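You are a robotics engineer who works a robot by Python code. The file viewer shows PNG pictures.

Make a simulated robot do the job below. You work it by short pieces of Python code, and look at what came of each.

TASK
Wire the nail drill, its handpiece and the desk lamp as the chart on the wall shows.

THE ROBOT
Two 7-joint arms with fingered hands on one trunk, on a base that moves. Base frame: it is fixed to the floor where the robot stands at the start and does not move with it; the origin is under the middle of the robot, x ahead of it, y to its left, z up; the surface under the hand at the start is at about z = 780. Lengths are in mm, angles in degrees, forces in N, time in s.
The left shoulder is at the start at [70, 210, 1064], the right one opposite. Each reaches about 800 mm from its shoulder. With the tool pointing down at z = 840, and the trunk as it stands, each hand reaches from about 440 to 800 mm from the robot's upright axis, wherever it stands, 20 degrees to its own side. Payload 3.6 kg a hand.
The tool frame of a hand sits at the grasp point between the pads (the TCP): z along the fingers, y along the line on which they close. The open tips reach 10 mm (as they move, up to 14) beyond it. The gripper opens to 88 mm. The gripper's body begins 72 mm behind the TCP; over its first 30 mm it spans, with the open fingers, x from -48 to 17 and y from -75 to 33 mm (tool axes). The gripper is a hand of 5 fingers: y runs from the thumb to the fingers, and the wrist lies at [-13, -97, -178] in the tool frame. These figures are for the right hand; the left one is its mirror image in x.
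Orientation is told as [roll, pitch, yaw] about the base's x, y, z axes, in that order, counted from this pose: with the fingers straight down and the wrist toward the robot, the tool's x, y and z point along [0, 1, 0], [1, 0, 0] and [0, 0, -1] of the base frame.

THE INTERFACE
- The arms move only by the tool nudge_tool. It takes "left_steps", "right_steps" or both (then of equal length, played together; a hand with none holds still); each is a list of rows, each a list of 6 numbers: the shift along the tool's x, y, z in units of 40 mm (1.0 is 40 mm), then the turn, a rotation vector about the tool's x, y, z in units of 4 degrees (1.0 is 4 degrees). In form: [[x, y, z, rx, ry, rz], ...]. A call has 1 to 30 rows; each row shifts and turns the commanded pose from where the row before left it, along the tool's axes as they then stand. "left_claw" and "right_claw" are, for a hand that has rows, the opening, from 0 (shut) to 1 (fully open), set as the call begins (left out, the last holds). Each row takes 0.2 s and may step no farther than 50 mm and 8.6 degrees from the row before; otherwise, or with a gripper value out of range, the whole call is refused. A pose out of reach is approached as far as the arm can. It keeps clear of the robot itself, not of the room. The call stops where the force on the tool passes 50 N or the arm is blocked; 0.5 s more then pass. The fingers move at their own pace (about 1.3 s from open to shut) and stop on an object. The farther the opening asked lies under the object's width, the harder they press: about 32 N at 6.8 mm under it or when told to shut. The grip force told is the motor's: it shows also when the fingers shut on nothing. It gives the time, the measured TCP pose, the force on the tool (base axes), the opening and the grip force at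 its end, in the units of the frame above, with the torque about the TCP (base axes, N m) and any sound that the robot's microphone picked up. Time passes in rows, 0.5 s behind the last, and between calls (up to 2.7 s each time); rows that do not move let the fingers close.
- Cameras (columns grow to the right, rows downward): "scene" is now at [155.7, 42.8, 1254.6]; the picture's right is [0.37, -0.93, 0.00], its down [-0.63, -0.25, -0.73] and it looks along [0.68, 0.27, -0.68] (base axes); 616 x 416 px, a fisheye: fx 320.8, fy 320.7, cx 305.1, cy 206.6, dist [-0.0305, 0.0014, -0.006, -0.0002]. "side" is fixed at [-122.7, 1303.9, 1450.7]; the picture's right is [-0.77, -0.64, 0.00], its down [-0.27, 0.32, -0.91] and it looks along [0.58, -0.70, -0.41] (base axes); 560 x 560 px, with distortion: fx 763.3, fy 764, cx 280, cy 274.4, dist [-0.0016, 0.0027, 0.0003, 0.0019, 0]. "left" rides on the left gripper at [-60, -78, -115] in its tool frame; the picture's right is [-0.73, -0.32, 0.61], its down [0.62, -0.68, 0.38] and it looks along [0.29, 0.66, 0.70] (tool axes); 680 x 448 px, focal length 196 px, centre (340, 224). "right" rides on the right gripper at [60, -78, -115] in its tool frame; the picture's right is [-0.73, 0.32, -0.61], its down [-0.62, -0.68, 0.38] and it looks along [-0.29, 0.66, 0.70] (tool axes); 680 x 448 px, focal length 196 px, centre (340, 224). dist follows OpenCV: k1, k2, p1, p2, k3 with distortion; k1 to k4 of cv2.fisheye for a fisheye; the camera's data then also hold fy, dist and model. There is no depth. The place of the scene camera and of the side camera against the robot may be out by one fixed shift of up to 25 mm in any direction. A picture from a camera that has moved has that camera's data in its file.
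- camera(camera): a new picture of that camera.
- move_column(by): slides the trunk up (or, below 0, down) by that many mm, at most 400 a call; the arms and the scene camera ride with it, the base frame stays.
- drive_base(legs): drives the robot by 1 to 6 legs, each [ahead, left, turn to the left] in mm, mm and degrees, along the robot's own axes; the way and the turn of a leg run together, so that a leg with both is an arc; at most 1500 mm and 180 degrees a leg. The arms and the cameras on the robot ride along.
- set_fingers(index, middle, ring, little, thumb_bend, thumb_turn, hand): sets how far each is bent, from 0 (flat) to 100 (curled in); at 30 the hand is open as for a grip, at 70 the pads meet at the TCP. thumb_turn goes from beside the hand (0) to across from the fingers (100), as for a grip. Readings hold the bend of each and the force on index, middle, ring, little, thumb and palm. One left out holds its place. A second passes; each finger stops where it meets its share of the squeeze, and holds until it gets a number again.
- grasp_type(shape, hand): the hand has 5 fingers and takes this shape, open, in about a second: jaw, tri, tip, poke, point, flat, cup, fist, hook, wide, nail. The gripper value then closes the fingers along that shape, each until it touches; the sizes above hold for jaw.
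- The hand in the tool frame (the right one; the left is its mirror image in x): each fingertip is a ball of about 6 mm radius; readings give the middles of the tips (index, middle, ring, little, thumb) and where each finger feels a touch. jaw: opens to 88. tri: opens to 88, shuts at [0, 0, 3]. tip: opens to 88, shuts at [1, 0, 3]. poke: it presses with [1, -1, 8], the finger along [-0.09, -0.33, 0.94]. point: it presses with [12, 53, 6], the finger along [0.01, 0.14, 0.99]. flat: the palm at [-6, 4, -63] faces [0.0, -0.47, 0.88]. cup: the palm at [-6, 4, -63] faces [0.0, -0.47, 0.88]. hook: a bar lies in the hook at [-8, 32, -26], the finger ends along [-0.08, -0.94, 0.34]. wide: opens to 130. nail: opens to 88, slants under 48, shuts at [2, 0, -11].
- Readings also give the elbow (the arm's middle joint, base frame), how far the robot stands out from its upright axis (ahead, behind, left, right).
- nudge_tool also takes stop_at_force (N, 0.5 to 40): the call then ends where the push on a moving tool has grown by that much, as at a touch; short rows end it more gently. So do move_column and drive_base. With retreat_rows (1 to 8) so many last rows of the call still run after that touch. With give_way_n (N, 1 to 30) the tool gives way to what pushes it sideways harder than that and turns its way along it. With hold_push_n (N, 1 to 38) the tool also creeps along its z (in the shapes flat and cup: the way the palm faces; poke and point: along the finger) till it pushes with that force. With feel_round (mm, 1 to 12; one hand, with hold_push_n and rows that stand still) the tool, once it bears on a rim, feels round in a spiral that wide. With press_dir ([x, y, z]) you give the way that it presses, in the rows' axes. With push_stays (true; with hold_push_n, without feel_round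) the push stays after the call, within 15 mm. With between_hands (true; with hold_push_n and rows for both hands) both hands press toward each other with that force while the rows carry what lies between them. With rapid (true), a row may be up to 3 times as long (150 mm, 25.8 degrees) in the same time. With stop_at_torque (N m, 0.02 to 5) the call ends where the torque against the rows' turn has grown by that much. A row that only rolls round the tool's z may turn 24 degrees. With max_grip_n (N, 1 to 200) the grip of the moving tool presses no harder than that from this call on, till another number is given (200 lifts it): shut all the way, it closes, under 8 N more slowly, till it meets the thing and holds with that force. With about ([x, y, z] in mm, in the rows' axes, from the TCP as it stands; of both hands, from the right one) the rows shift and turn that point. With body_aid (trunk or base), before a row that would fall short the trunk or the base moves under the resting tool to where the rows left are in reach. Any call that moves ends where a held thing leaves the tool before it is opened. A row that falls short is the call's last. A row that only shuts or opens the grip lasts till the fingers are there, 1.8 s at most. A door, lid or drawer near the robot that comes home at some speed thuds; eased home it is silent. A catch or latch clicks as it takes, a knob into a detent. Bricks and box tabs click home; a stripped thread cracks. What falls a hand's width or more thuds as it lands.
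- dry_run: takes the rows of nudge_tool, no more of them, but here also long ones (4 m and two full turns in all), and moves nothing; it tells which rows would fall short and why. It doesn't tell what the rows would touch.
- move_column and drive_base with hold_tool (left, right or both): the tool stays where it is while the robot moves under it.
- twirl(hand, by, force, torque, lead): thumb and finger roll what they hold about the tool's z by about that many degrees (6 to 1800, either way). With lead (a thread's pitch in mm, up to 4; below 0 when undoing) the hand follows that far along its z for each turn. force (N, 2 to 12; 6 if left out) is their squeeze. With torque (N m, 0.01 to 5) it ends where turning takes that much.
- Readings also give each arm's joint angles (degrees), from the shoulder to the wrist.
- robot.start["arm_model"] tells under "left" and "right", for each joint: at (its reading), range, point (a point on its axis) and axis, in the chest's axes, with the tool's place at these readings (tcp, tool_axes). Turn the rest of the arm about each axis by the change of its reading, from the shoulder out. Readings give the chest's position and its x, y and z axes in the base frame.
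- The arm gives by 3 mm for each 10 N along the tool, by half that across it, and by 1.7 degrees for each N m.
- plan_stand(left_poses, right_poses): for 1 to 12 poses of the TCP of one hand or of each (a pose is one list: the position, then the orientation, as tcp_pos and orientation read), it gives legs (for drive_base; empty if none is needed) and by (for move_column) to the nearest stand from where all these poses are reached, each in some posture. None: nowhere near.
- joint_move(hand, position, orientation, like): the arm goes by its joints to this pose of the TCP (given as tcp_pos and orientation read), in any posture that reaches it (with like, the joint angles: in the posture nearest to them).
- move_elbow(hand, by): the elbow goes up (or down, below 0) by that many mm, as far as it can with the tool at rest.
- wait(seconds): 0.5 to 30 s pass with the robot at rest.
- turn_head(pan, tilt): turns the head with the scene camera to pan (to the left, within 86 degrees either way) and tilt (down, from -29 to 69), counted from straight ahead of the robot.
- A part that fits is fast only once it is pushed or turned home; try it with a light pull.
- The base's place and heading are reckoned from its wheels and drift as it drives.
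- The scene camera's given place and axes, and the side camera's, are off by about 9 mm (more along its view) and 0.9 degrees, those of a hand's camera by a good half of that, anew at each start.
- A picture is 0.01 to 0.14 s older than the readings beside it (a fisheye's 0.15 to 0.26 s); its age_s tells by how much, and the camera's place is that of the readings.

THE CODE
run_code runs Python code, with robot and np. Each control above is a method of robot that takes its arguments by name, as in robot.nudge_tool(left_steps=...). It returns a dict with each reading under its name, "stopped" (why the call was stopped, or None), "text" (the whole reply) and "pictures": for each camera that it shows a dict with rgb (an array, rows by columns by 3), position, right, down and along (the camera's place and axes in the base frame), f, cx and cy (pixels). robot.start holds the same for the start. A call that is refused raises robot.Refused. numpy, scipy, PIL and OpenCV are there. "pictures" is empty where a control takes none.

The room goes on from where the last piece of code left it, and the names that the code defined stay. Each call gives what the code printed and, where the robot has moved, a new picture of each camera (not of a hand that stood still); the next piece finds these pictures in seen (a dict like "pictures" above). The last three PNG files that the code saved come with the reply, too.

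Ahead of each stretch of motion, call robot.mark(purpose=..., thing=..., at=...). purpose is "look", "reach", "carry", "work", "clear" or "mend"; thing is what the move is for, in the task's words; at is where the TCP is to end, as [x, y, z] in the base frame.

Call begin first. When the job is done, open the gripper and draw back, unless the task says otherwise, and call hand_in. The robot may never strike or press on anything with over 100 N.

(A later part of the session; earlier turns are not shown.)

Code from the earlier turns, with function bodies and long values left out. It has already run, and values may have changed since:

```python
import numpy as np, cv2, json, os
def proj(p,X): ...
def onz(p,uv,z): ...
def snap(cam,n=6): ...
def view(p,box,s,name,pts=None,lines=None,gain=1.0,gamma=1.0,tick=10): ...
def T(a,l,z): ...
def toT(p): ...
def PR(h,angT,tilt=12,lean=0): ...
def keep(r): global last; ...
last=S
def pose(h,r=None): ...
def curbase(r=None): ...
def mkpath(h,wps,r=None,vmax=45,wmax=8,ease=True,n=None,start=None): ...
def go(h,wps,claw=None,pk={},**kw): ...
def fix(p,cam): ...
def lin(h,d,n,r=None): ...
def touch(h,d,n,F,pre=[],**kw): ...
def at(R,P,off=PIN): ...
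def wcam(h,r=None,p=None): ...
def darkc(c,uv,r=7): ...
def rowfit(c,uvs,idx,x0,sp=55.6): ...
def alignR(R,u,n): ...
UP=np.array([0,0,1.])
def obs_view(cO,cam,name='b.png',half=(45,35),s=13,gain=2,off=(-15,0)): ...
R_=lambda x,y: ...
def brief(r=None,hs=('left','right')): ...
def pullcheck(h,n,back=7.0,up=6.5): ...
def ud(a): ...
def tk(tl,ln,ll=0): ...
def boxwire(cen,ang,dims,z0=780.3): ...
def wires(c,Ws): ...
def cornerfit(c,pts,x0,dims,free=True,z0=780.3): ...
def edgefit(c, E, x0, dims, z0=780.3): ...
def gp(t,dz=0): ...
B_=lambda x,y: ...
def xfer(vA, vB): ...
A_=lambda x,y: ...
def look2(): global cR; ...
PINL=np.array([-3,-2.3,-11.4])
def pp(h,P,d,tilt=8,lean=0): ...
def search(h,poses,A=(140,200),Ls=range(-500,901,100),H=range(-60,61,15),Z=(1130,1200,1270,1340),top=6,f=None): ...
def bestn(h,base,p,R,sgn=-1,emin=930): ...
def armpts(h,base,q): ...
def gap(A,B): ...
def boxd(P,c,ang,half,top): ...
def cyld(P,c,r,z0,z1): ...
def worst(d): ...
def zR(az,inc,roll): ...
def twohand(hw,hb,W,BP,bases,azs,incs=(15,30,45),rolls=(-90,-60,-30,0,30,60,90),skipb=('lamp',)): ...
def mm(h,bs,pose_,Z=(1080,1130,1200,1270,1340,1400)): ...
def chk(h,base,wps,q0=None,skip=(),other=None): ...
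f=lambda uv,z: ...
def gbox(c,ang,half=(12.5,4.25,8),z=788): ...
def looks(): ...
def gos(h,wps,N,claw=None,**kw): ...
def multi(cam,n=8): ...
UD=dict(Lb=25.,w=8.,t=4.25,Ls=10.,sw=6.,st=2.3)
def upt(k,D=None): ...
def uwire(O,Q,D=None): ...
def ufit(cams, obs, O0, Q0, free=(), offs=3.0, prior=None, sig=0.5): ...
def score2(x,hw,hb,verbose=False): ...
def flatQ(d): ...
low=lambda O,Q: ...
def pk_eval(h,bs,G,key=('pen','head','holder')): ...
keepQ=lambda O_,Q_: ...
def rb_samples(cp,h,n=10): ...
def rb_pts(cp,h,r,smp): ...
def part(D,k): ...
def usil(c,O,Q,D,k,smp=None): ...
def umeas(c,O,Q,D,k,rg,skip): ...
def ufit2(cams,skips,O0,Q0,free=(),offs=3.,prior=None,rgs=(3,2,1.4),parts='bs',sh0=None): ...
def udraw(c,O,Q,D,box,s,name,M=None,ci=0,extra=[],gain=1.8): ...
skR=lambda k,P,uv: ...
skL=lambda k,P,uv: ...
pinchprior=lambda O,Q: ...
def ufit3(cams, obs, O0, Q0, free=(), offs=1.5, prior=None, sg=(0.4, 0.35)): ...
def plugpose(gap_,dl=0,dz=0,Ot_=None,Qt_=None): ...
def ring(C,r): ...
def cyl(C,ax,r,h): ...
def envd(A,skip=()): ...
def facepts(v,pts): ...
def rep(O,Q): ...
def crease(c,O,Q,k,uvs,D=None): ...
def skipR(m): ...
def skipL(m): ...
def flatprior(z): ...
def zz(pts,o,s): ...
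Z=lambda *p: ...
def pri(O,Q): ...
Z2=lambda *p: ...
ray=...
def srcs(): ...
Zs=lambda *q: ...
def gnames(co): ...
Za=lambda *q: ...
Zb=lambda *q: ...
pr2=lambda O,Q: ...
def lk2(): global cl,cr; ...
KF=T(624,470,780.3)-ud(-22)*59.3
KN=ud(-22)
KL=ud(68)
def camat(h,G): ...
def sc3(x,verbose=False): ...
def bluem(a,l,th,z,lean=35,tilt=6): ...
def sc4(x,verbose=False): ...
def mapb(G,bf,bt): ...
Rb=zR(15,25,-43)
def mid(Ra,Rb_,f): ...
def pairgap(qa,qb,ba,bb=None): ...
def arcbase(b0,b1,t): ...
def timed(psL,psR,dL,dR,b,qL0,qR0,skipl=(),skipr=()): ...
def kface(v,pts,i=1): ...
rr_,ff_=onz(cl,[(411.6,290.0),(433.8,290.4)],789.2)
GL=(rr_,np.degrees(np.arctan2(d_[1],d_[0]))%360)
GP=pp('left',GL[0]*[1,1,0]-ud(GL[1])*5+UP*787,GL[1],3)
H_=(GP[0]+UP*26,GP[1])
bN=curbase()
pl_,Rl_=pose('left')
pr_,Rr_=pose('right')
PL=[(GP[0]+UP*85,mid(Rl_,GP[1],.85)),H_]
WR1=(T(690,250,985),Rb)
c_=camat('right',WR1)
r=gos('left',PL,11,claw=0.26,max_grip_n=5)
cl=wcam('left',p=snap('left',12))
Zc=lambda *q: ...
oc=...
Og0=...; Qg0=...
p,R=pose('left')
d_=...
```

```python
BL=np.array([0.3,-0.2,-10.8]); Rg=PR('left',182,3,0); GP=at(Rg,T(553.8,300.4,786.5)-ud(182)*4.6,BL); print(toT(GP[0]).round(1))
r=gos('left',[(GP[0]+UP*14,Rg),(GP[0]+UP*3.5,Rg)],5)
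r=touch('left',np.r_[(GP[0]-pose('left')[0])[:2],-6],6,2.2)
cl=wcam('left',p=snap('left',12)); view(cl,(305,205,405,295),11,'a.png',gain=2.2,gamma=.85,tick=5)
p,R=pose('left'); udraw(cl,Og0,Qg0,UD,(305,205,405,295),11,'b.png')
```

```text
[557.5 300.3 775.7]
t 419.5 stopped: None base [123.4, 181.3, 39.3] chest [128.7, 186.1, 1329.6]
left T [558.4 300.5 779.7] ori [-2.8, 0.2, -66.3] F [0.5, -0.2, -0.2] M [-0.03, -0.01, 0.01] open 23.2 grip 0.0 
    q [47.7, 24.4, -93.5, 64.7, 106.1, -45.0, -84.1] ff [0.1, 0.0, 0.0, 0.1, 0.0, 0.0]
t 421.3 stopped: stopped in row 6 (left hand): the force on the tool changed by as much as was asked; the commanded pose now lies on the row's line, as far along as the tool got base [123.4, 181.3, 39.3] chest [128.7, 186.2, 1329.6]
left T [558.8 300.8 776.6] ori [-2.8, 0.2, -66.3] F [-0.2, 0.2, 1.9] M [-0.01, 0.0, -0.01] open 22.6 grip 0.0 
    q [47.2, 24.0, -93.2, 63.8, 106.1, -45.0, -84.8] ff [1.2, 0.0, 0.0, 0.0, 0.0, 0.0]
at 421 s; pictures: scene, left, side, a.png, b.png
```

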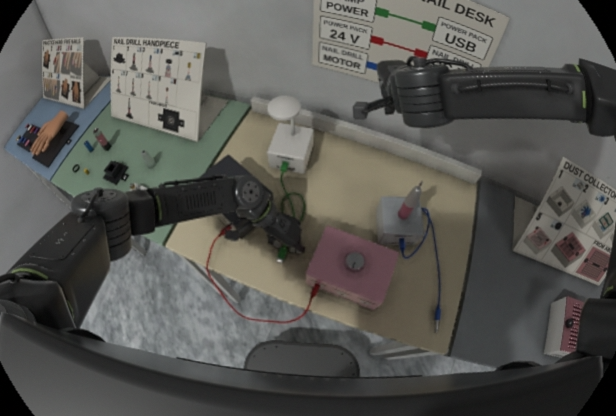

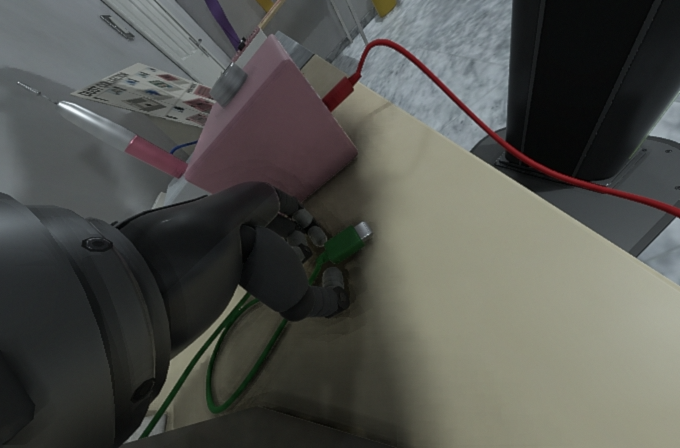

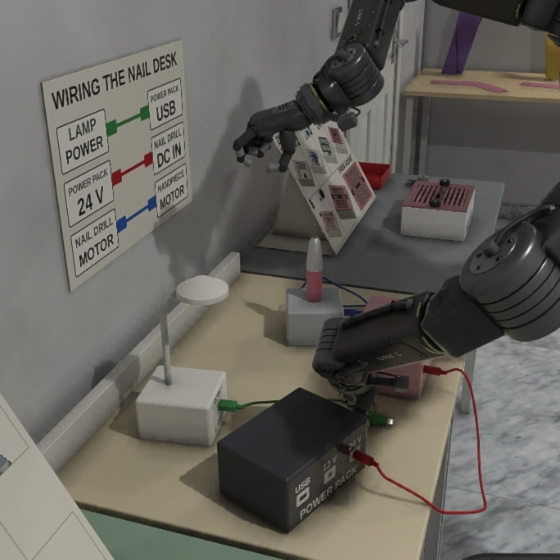

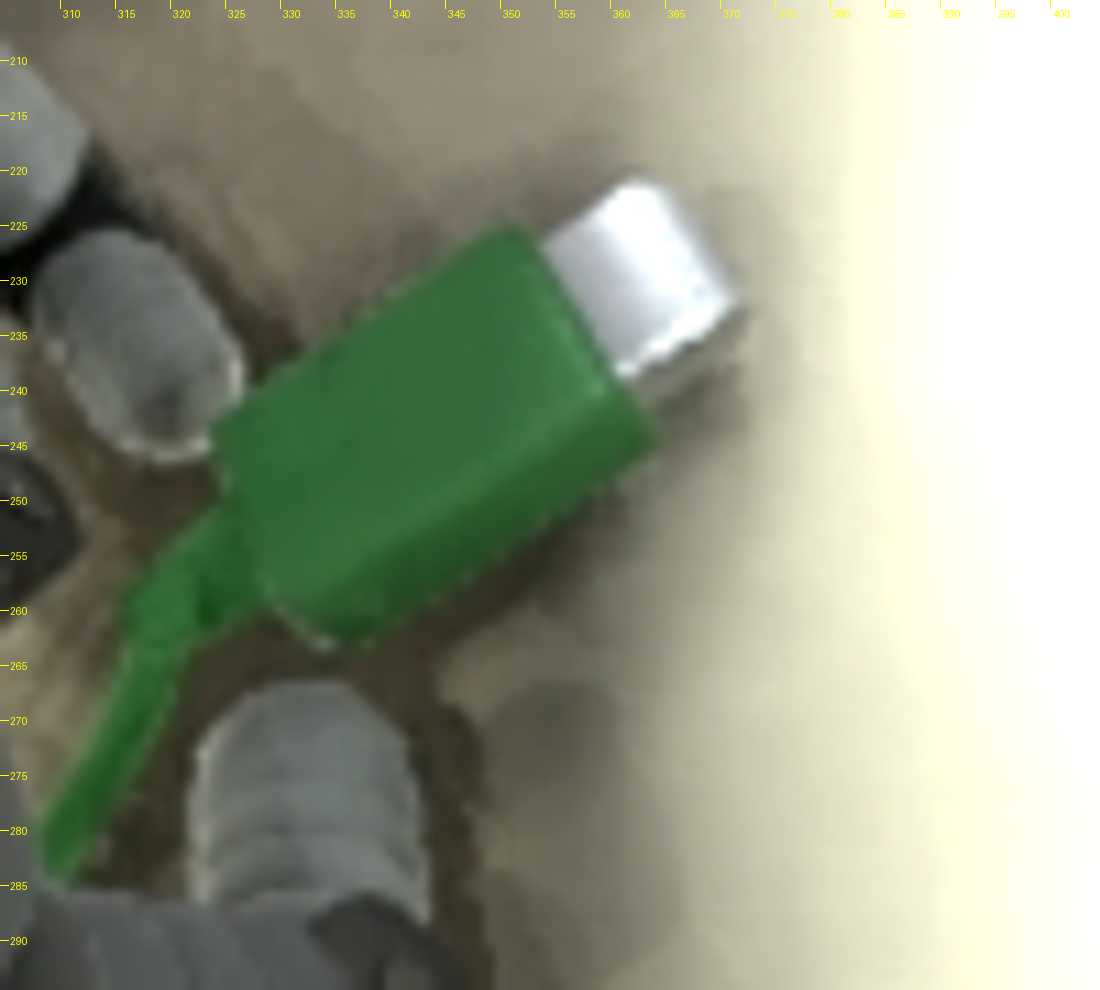

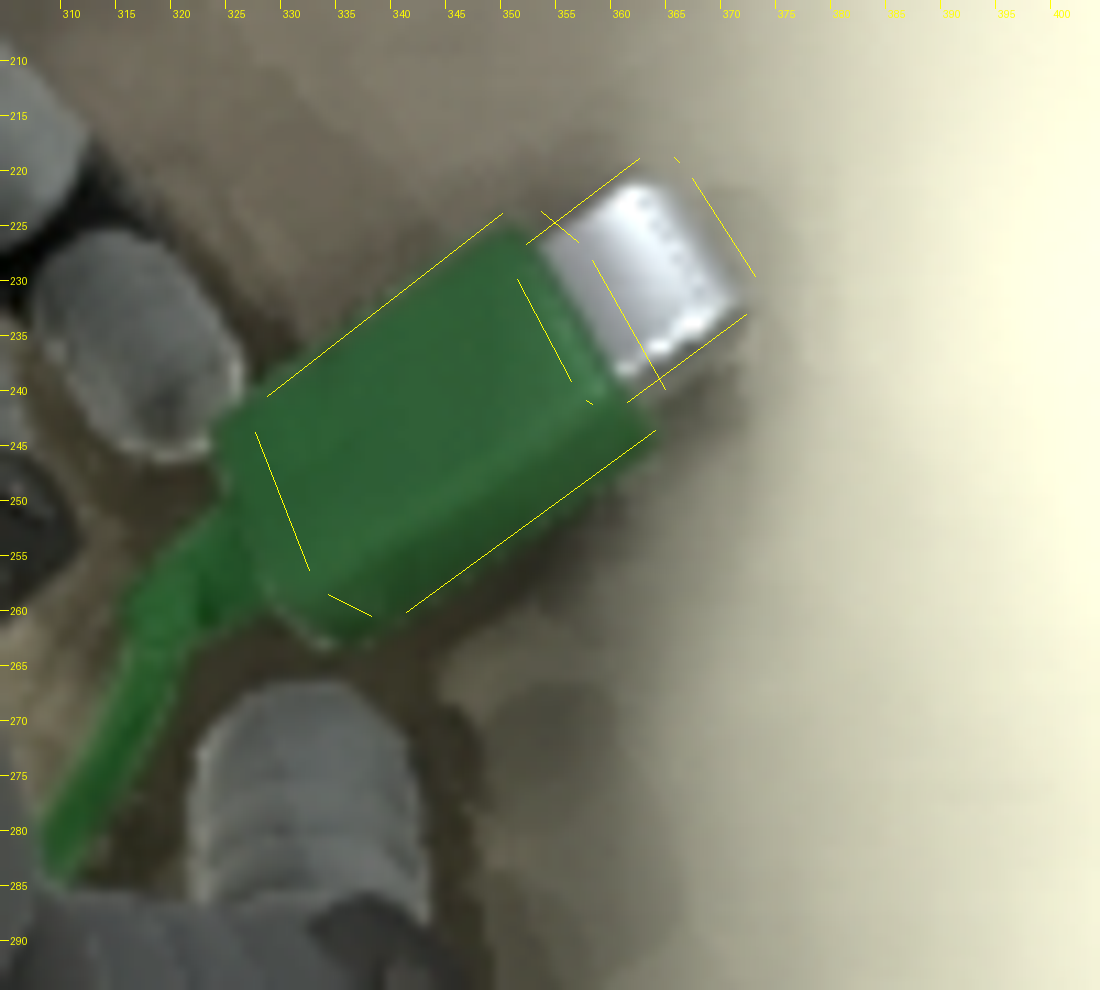

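```python
p,R=pose('left'); Bm=p+R@np.array([0.3,0.7,-10.8]); u_=ud(182); l_=ud(272); Zd=lambda *q:zz(q,(305,205),11); print(toT(Bm).round(1))
for zs in (Bm[2]-7.5,Bm[2]-6,Bm[2]-4.5):
    g_=lambda X:np.array([(X-Bm)@u_,(X-Bm)@l_]).round(1); f_=lambda q,h_:g_(onz(cl,Zd(q)[0],zs+h_)[0])
    print(round(zs,1),'rear far',f_((212,435),8.5),'rear near',f_((272,600),8.5),'front far',f_((512,228),8.5),'front near',f_((612,398),8.5),'relief end',f_((155,615),4.4))
```

```text
[559.6 300.1 787.4]
779.9 rear far [2.3 8.8] rear near [ 2.3 -5.6] front far [28.4  6.9] front near [28.9 -8.8] relief end [-8.9  2.5]
781.4 rear far [3.1 7.5] rear near [ 3.1 -6.7] front far [28.8  5.6] front near [29.3 -9.9] relief end [-8.   1.4]
782.9 rear far [3.9 6.2] rear near [ 3.9 -7.8] front far [29.2  4.3] front near [ 29.7 -11. ] relief end [-7.1  0.2]
at 421 s; pictures: none, as the robot has not moved
```

```python
r=keep(robot.nudge_tool(left_steps=lin('left',-u_*1.9+l_*0.5,1)))
r=keep(robot.nudge_tool(left_steps=[[0]*6],left_claw=0.0,max_grip_n=5,hold_push_n=3)); brief(r,('left',)); print(r.get('left_touch'),r['left_fingertips'])
cl=wcam('left',p=snap('left',12)); view(cl,(305,205,405,295),11,'a.png',gain=2.2,gamma=.85,tick=5)
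```

```text
t 424.8 stopped: None base [123.4, 181.3, 39.3] chest [128.6, 185.8, 1329.7]
left T [559.5 299.2 773.9] ori [-2.8, 0.2, -66.3] F [1.0, 0.4, 3.0] M [-0.02, 0.02, -0.01] open 0.0 grip 5.2 
    q [47.0, 23.3, -92.8, 62.5, 106.4, -45.4, -85.5] ff [0.0, 0.1, 0.0, 0.0, 0.0, 0.1]
None [[-4.4, 0.9, -12.1], [6.8, -2.9, -47.7], [21.2, -4.1, -53.3], [30.6, -6.3, -57.0], [-2.0, -7.0, -11.2]]
at 425 s; pictures: scene, left, side, a.png
```

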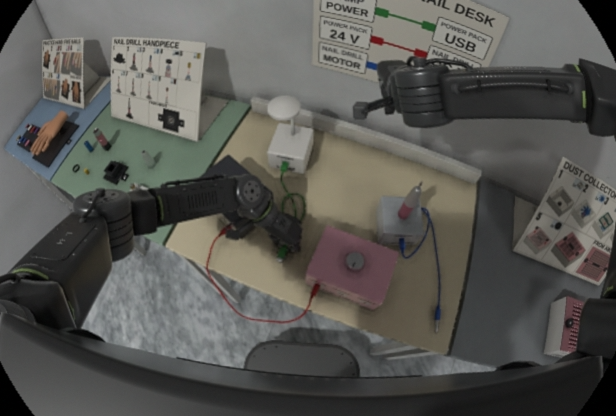

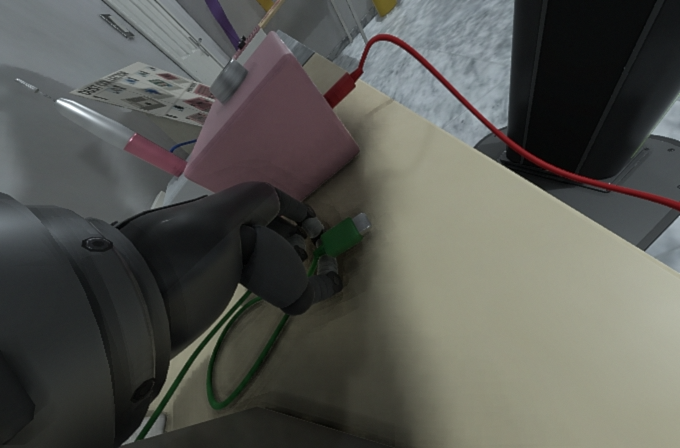

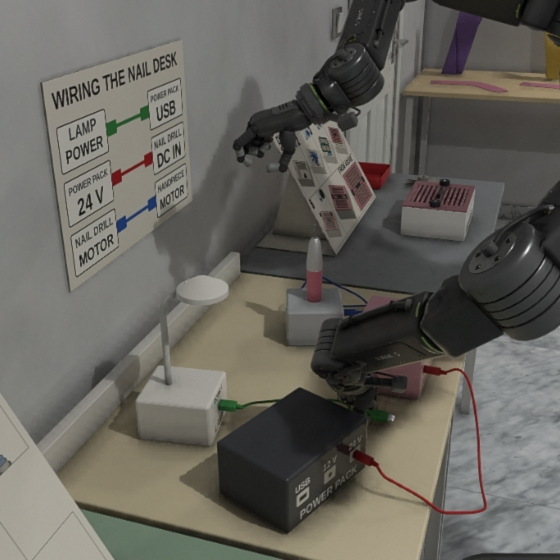

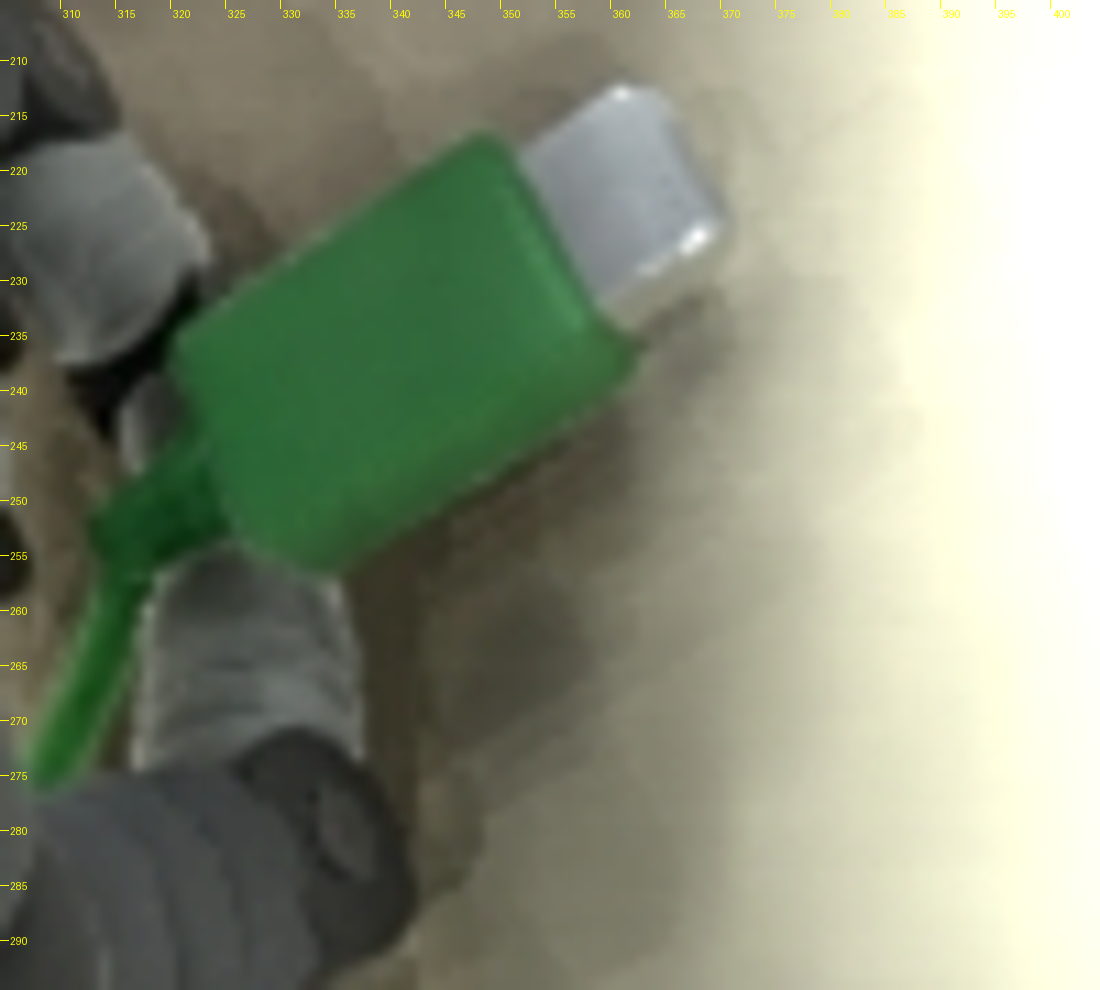

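```python
p,R=pose('left'); robot.mark(purpose='mend',thing='free green USB plug (tips slid under it)',at=(p+UP*3.4).round().tolist())
r=keep(robot.nudge_tool(left_steps=[[0]*6]+lin('left',UP*4.0-u_*0.5,2),left_claw=0.22)); brief(r,('left',)); print(r.get('left_touch'),r['left_fingertips'])
cl=wcam('left',p=snap('left',12)); view(cl,(305,205,405,295),11,'a.png',gain=2.2,gamma=.85,tick=5)
```

```text
t 426.8 stopped: None base [123.4, 181.3, 39.3] chest [128.7, 186.2, 1329.6]
left T [560.3 301.1 778.3] ori [-2.8, 0.2, -66.3] F [0.0, 0.5, 0.3] M [0.0, 0.0, 0.01] open 19.6 grip 0.1 
    q [47.3, 23.7, -92.9, 63.4, 106.0, -45.4, -84.7] ff [0.0, 0.0, 0.1, 0.1, 0.0, 0.0]
None [[-1.7, 16.0, -10.2], [7.4, -2.9, -39.7], [20.9, -6.3, -47.5], [30.0, -7.3, -52.7], [-2.1, -17.2, -10.6]]
at 427 s; pictures: scene, left, side, a.png
```

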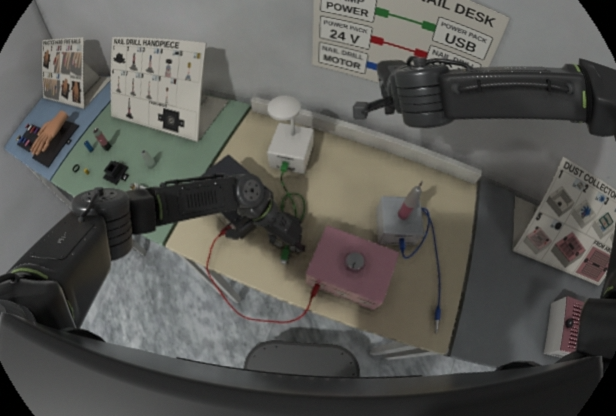

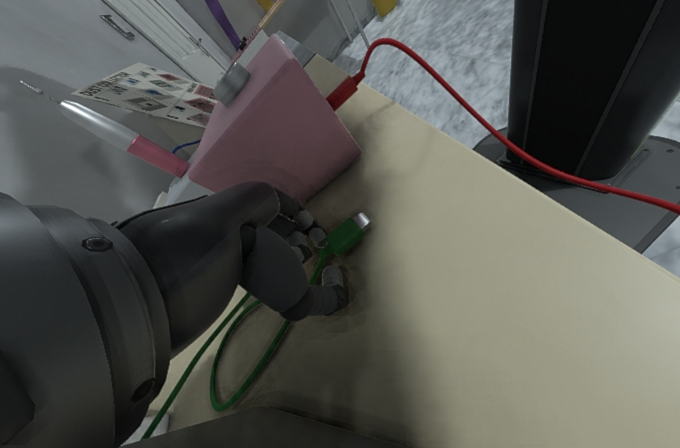

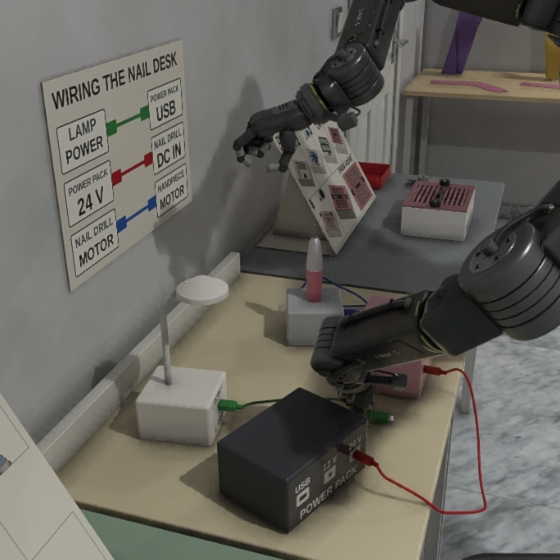

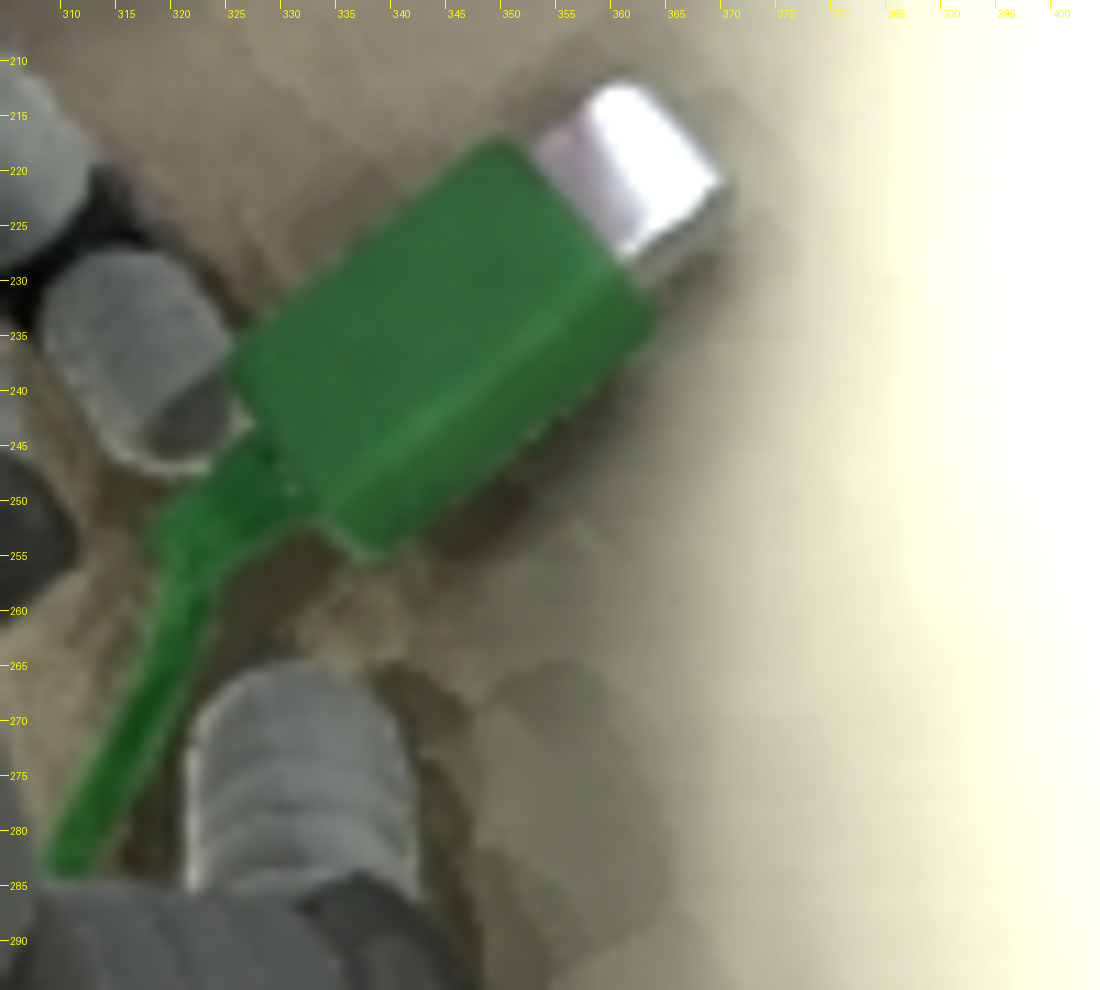

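```python
od=[(0,'b',(0,1,1),Zd((255,325),(470,148))),(0,'b',(0,-1,-1),Zd((410,540),(640,345))),(0,'b',(1,1,1),Zd((530,160),(605,245))),(0,'b',(1,-1,1),Zd((240,395),(300,490))),(0,'s',(0,1,1),Zd((545,143),(600,97))),(0,'s',(1,1,1),Zd((650,95),(715,172)))]
p,R=pose('left'); Bm=p+R@np.array([0.3,0.7,-10.8])
for z0_,sz_ in ((786,0.3),(786,5)):
    Og,Qg,_,_=ufit3([cl],od,Og0,flatQ(186),prior=lambda O,Q:[(O[2]-z0_)/sz_,Q[2,0]/0.01,Q[2,1]/0.01]); rr_=Og-Qg[:,0]*UD['Lb']; print(toT(rr_).round(1),'along',((rr_-Bm)@Qg[:,0]).round(1),'lat',((rr_-Bm)@Qg[:,1]).round(1))
    if sz_==0.3: Og1,Qg1=Og,Qg
udraw(cl,Og1,Qg1,UD,(305,205,405,295),11,'b.png')
```

```text
front T [529.7 292.6 786.2] dir -174.0 pitch -0.8 roll 0.1 {} shift [] sd [0.3 0.3 0.4] sd roll,pitch,yaw [0.6 1.1 1.4]
   res [[-2.9, -1.2], [0.8, 0.1], [0.4, 3.5], [-3.7, -1.0], [0.4, 0.6], [-0.4, 0.6]]
[554.3 295.1 786.5] along 7.3 lat 4.5
front T [529.1 294.4 788.4] dir -174.4 pitch -0.4 roll 0.1 {} shift [] sd [0.7 0.8 1.2] sd roll,pitch,yaw [0.6 0.8 1.2]
   res [[-2.1, -0.5], [0.4, -0.5], [0.2, 3.6], [-2.4, 0.6], [0.8, 1.1], [-1.2, -0.1]]
[553.7 296.8 788.6] along 7.7 lat 2.8
at 427 s; pictures: b.png
```

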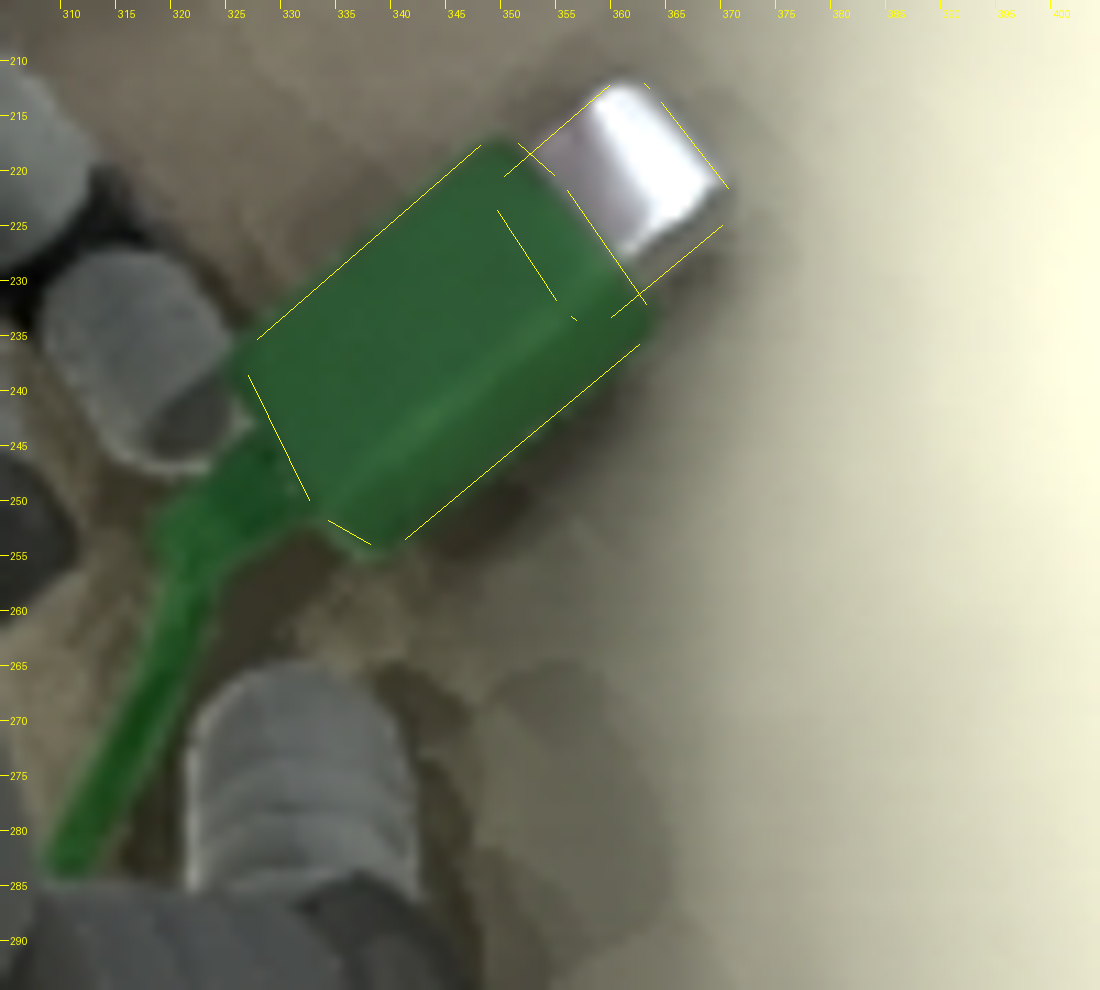

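```python
def creaseS(c,O,Q,k,uvs,sy=1,D=None):
    C,h,r_=part(D or UD,k); a,b=proj(c,[O+Q@[x,sy*(h[1]-.29*r_),h[2]-.29*r_] for x in(-10,10)]); d=(b-a)/np.linalg.norm(b-a); return (np.array(uvs,float)-a)@[-d[1],d[0]]
ss=fix(snap('side',12),'side'); view(ss,(355,400,405,435),20,'a.png',gain=1.5,tick=5)
od2=od+[(0,'b',(2,1,-1),Zd((640,295))),(0,'b',(2,-1,-1),Zd((345,540)))]
Og,Qg,_,_=ufit3([cl],od2,Og1,Qg1,prior=lambda O,Q:np.r_[(O[2]-788)/3,Q[2,0]/0.08,creaseS(cl,O,Q,'b',Zd((370,465),(585,280)),-1)/.6]); rr_=Og-Qg[:,0]*UD['Lb']; print(toT(rr_).round(1),'along',((rr_-Bm)@Qg[:,0]).round(1),'lat',((rr_-Bm)@ud(276)).round(1),'ball',toT(Bm).round(1))
udraw(cl,Og,Qg,UD,(305,205,405,295),11,'b.png')
```

```text
front T [529.4 293.6 787.4] dir -169.4 pitch -7.6 roll -0.2 {} shift [] sd [0.5 0.5 0.8] sd roll,pitch,yaw [2.3 1.9 1.4]
   res [[-0.8, -0.7], [1.1, -0.1], [0.4, 0.8], [-0.1, 0.4], [0.4, 0.3], [-0.1, -1.6], [-0.2], [-0.1]]
[553.5 298.1 790.7] along 7.6 lat 1.5 ball [561.1 300.4 789.1]
at 427 s; pictures: a.png, b.png
```

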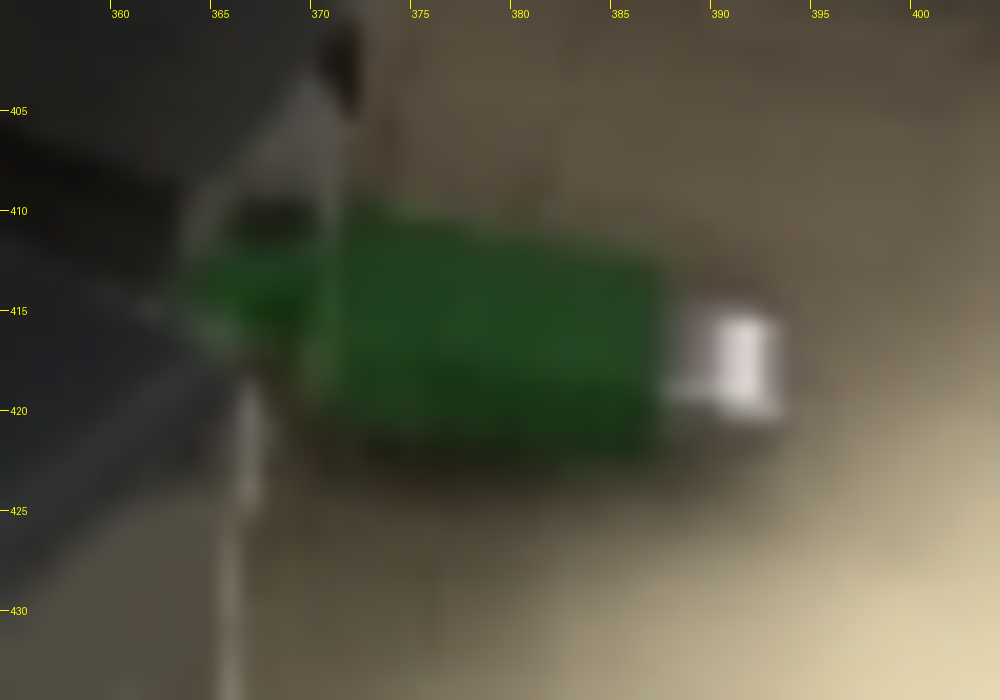

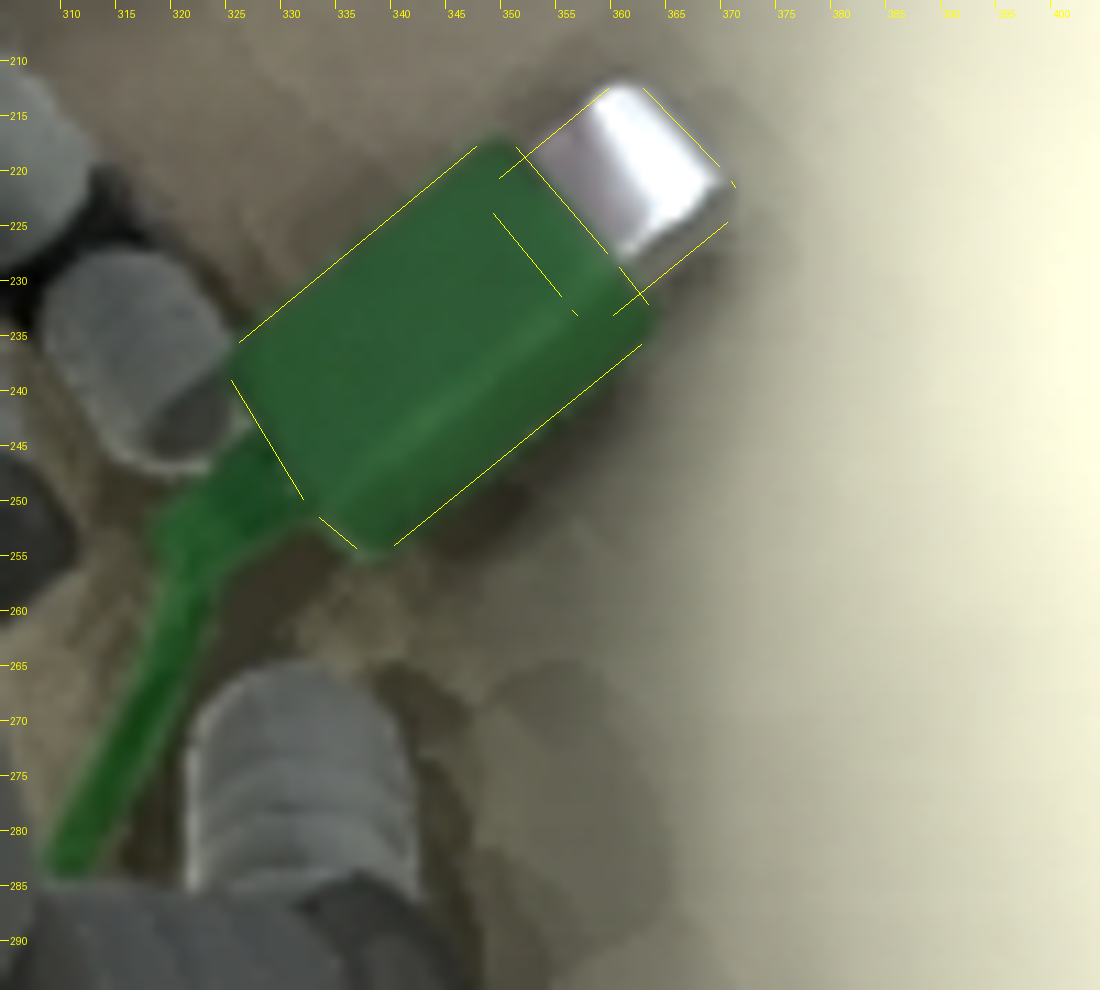

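```python
p,R=pose('left'); Rn=PR('left',188,3,0); Bm=p+R@BL
r=go('left',[at(Rn,Bm+ud(276)*4.3,BL)],pk=dict(n=2))
cl=wcam('left',p=snap('left',12)); view(cl,(305,205,405,295),11,'a.png',gain=2.2,gamma=.85,tick=5); udraw(cl,Og,Qg,UD,(305,205,405,295),11,'b.png')
ss=fix(snap('side',12),'side'); view(ss,(355,400,405,435),20,'c.png',gain=1.5,tick=5)
```

```text
t 427.7 stopped: None base [123.4, 181.3, 39.3] chest [128.6, 186.1, 1329.6]
left T [560.4 294.9 777.6] ori [-2.9, -0.1, -60.4] F [-0.5, -0.6, 0.0] M [-0.01, 0.02, -0.02] open 19.2 grip 0.1 
    q [46.7, 25.1, -93.0, 66.2, 104.4, -41.0, -78.2] ff [0.0, 0.1, 0.0, 0.1, 0.1, 0.0]
at 428 s; pictures: scene, left, side, a.png, b.png, c.png
```

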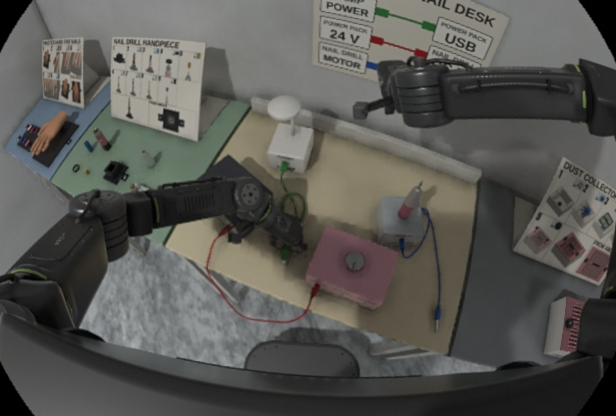

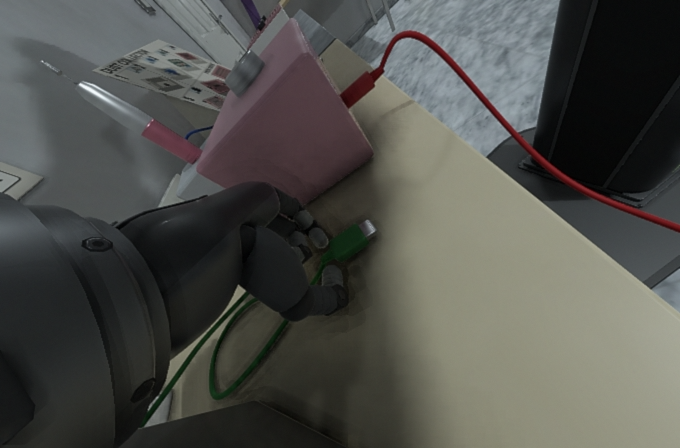

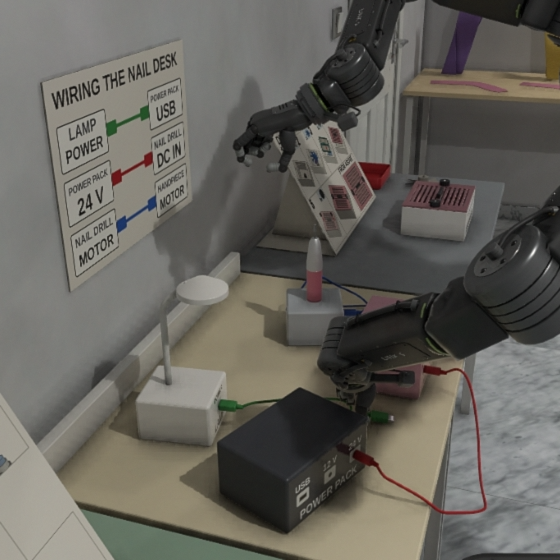

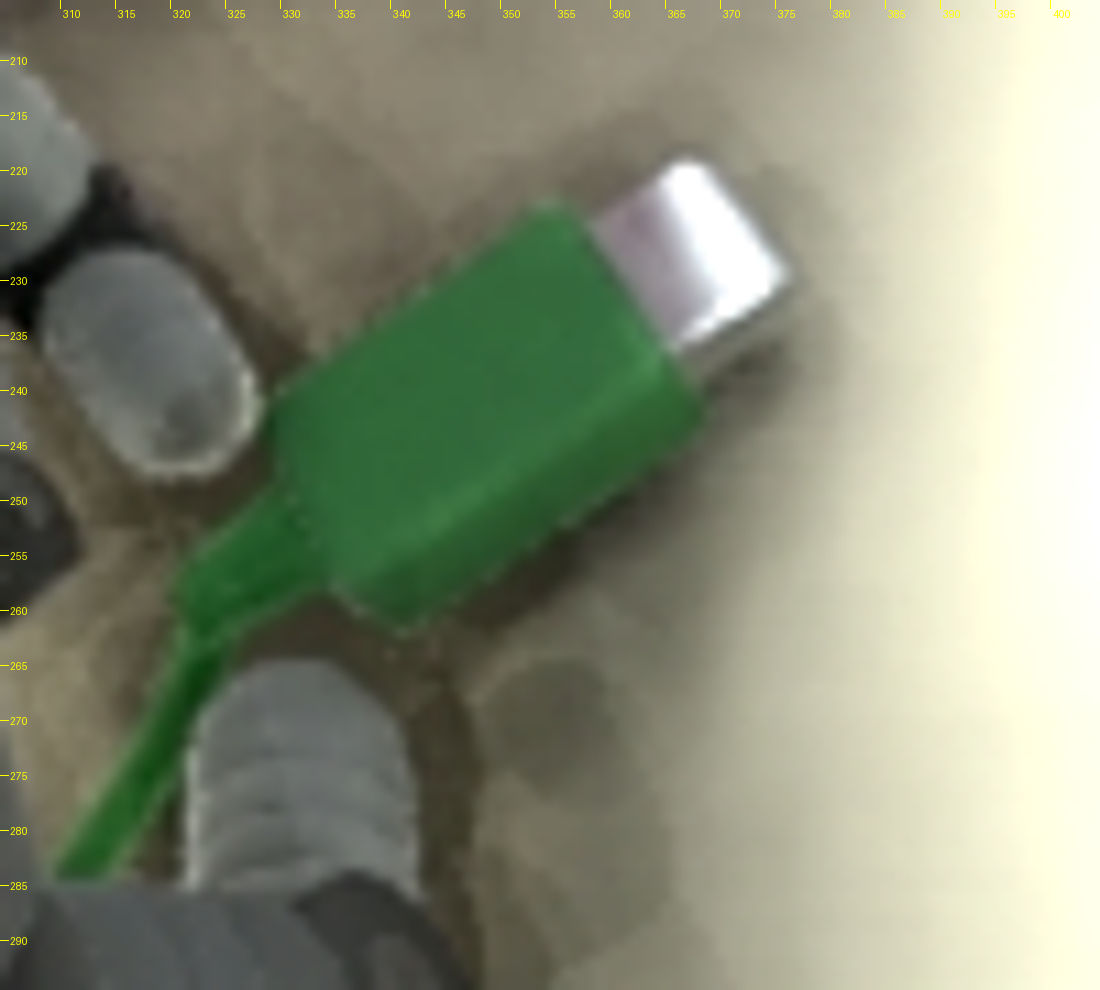

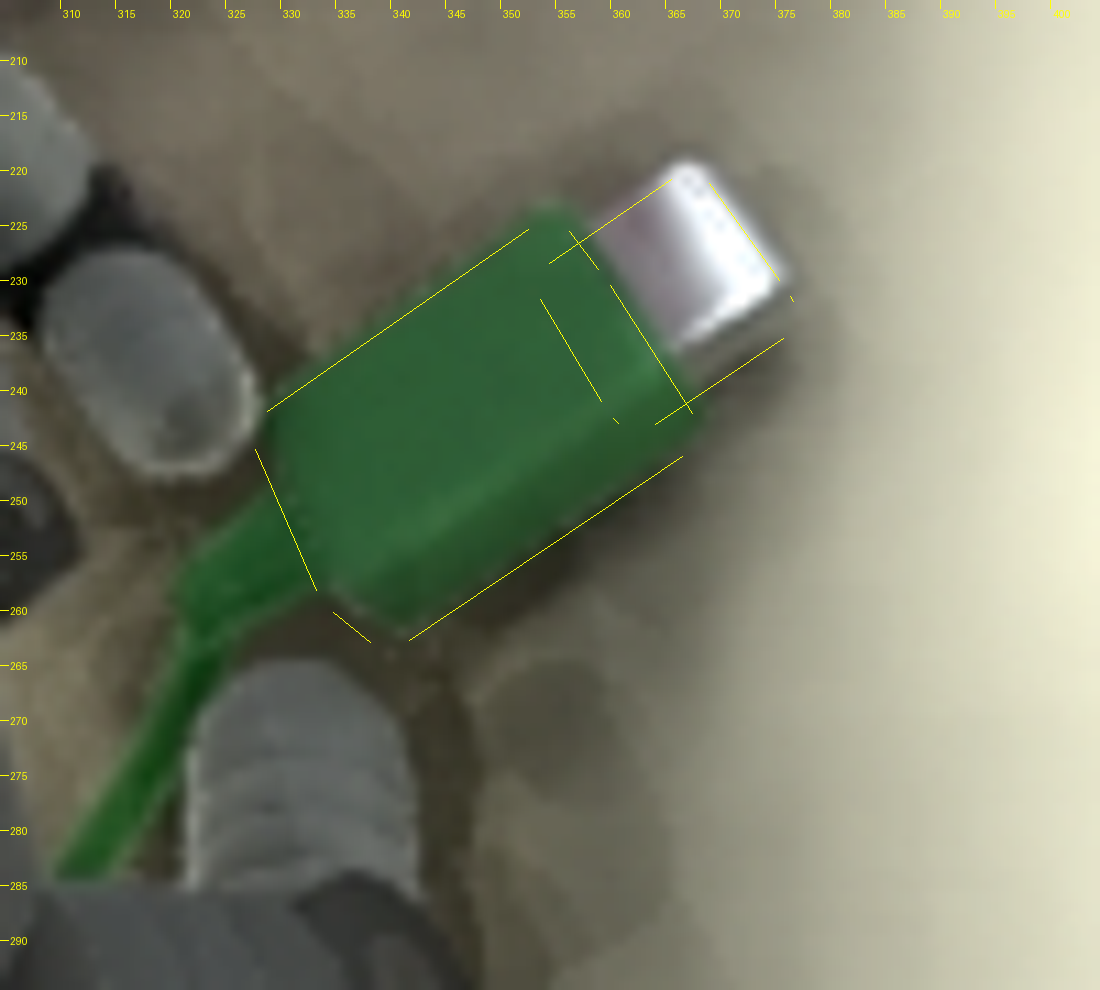

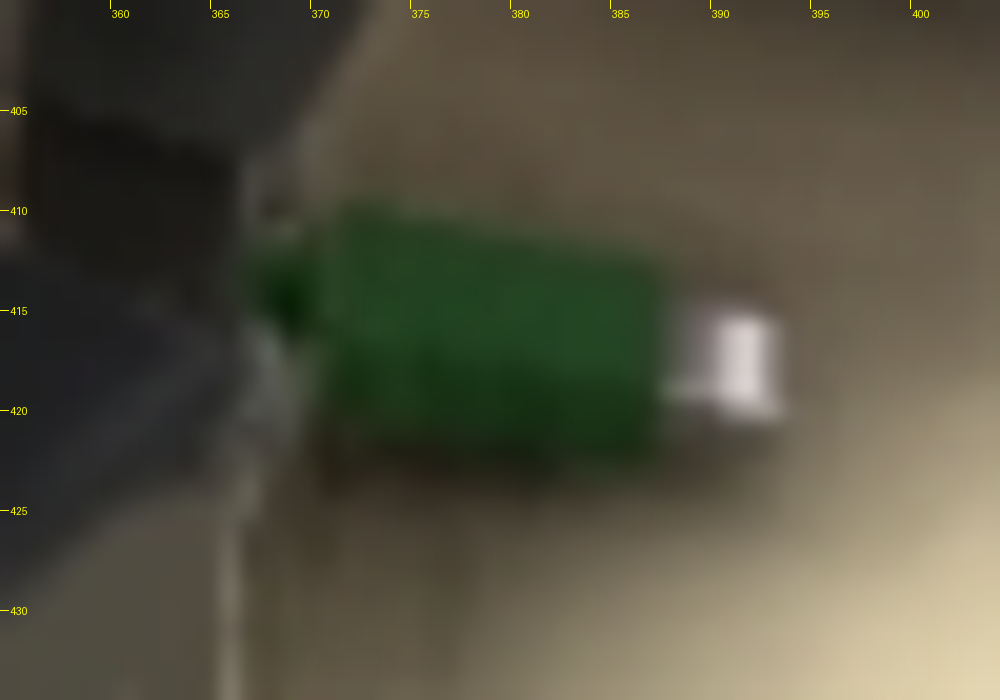

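```python
p,R=pose('left'); Bm=p+R@np.array([0.3,0.7,-10.8]); u_=ud(188); l_=ud(278); print(toT(Bm).round(1))
for zs in (Bm[2]-9,Bm[2]-7.5):
    g_=lambda X:np.array([(X-Bm)@u_,(X-Bm)@l_]).round(1); f_=lambda q,h_:g_(onz(cl,Zd(q)[0],zs+h_)[0])
    print(round(zs,1),'rear far',f_((268,408),8.5),'rear near',f_((335,575),8.5),'front far',f_((558,200),8.5),'front near',f_((665,352),8.5),'relief end',f_((198,605),4.4))
```

```text
[561.3 294.3 788.4]
779.4 rear far [6.4 9. ] rear near [ 6.4 -5.9] front far [31.6  7.6] front near [32.8 -7.4] relief end [-6.2  2.1]
780.9 rear far [7.1 7.7] rear near [ 7.2 -7. ] front far [32.   6.3] front near [33.1 -8.5] relief end [-5.3  1. ]
at 428 s; pictures: none, as the robot has not moved
```

```python
r=keep(robot.nudge_tool(left_steps=lin('left',u_*0.6+l_*1.2-UP*0.3,1)+[[0]*6]*5,left_claw=0.0,max_grip_n=5)); brief(r,('left',)); print(r.get('left_touch'),r['left_fingertips'])
cl=wcam('left',p=snap('left',12)); view(cl,(305,205,405,295),11,'a.png',gain=2.2,gamma=.85,tick=5)
```

```text
t 429.4 stopped: None base [123.4, 181.3, 39.3] chest [128.7, 186.2, 1329.6]
left T [560.7 293.7 777.5] ori [-2.9, -0.2, -60.4] F [0.5, 0.4, -0.4] M [0.01, -0.02, 0.01] open 0.5 grip 4.7 
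    q [46.6, 25.0, -93.0, 66.3, 104.3, -40.8, -78.1] ff [4.5, 0.1, 0.0, 0.0, 4.0, 0.0]
[[-3.7, -0.5, -11.5], None, None, None, [-2.8, -5.8, -12.9]] [[-3.0, 3.1, -9.6], [7.3, -3.2, -45.1], [20.0, -5.7, -50.9], [30.1, -7.3, -55.9], [-1.8, -10.4, -11.1]]
at 429 s; pictures: scene, left, side, a.png
```

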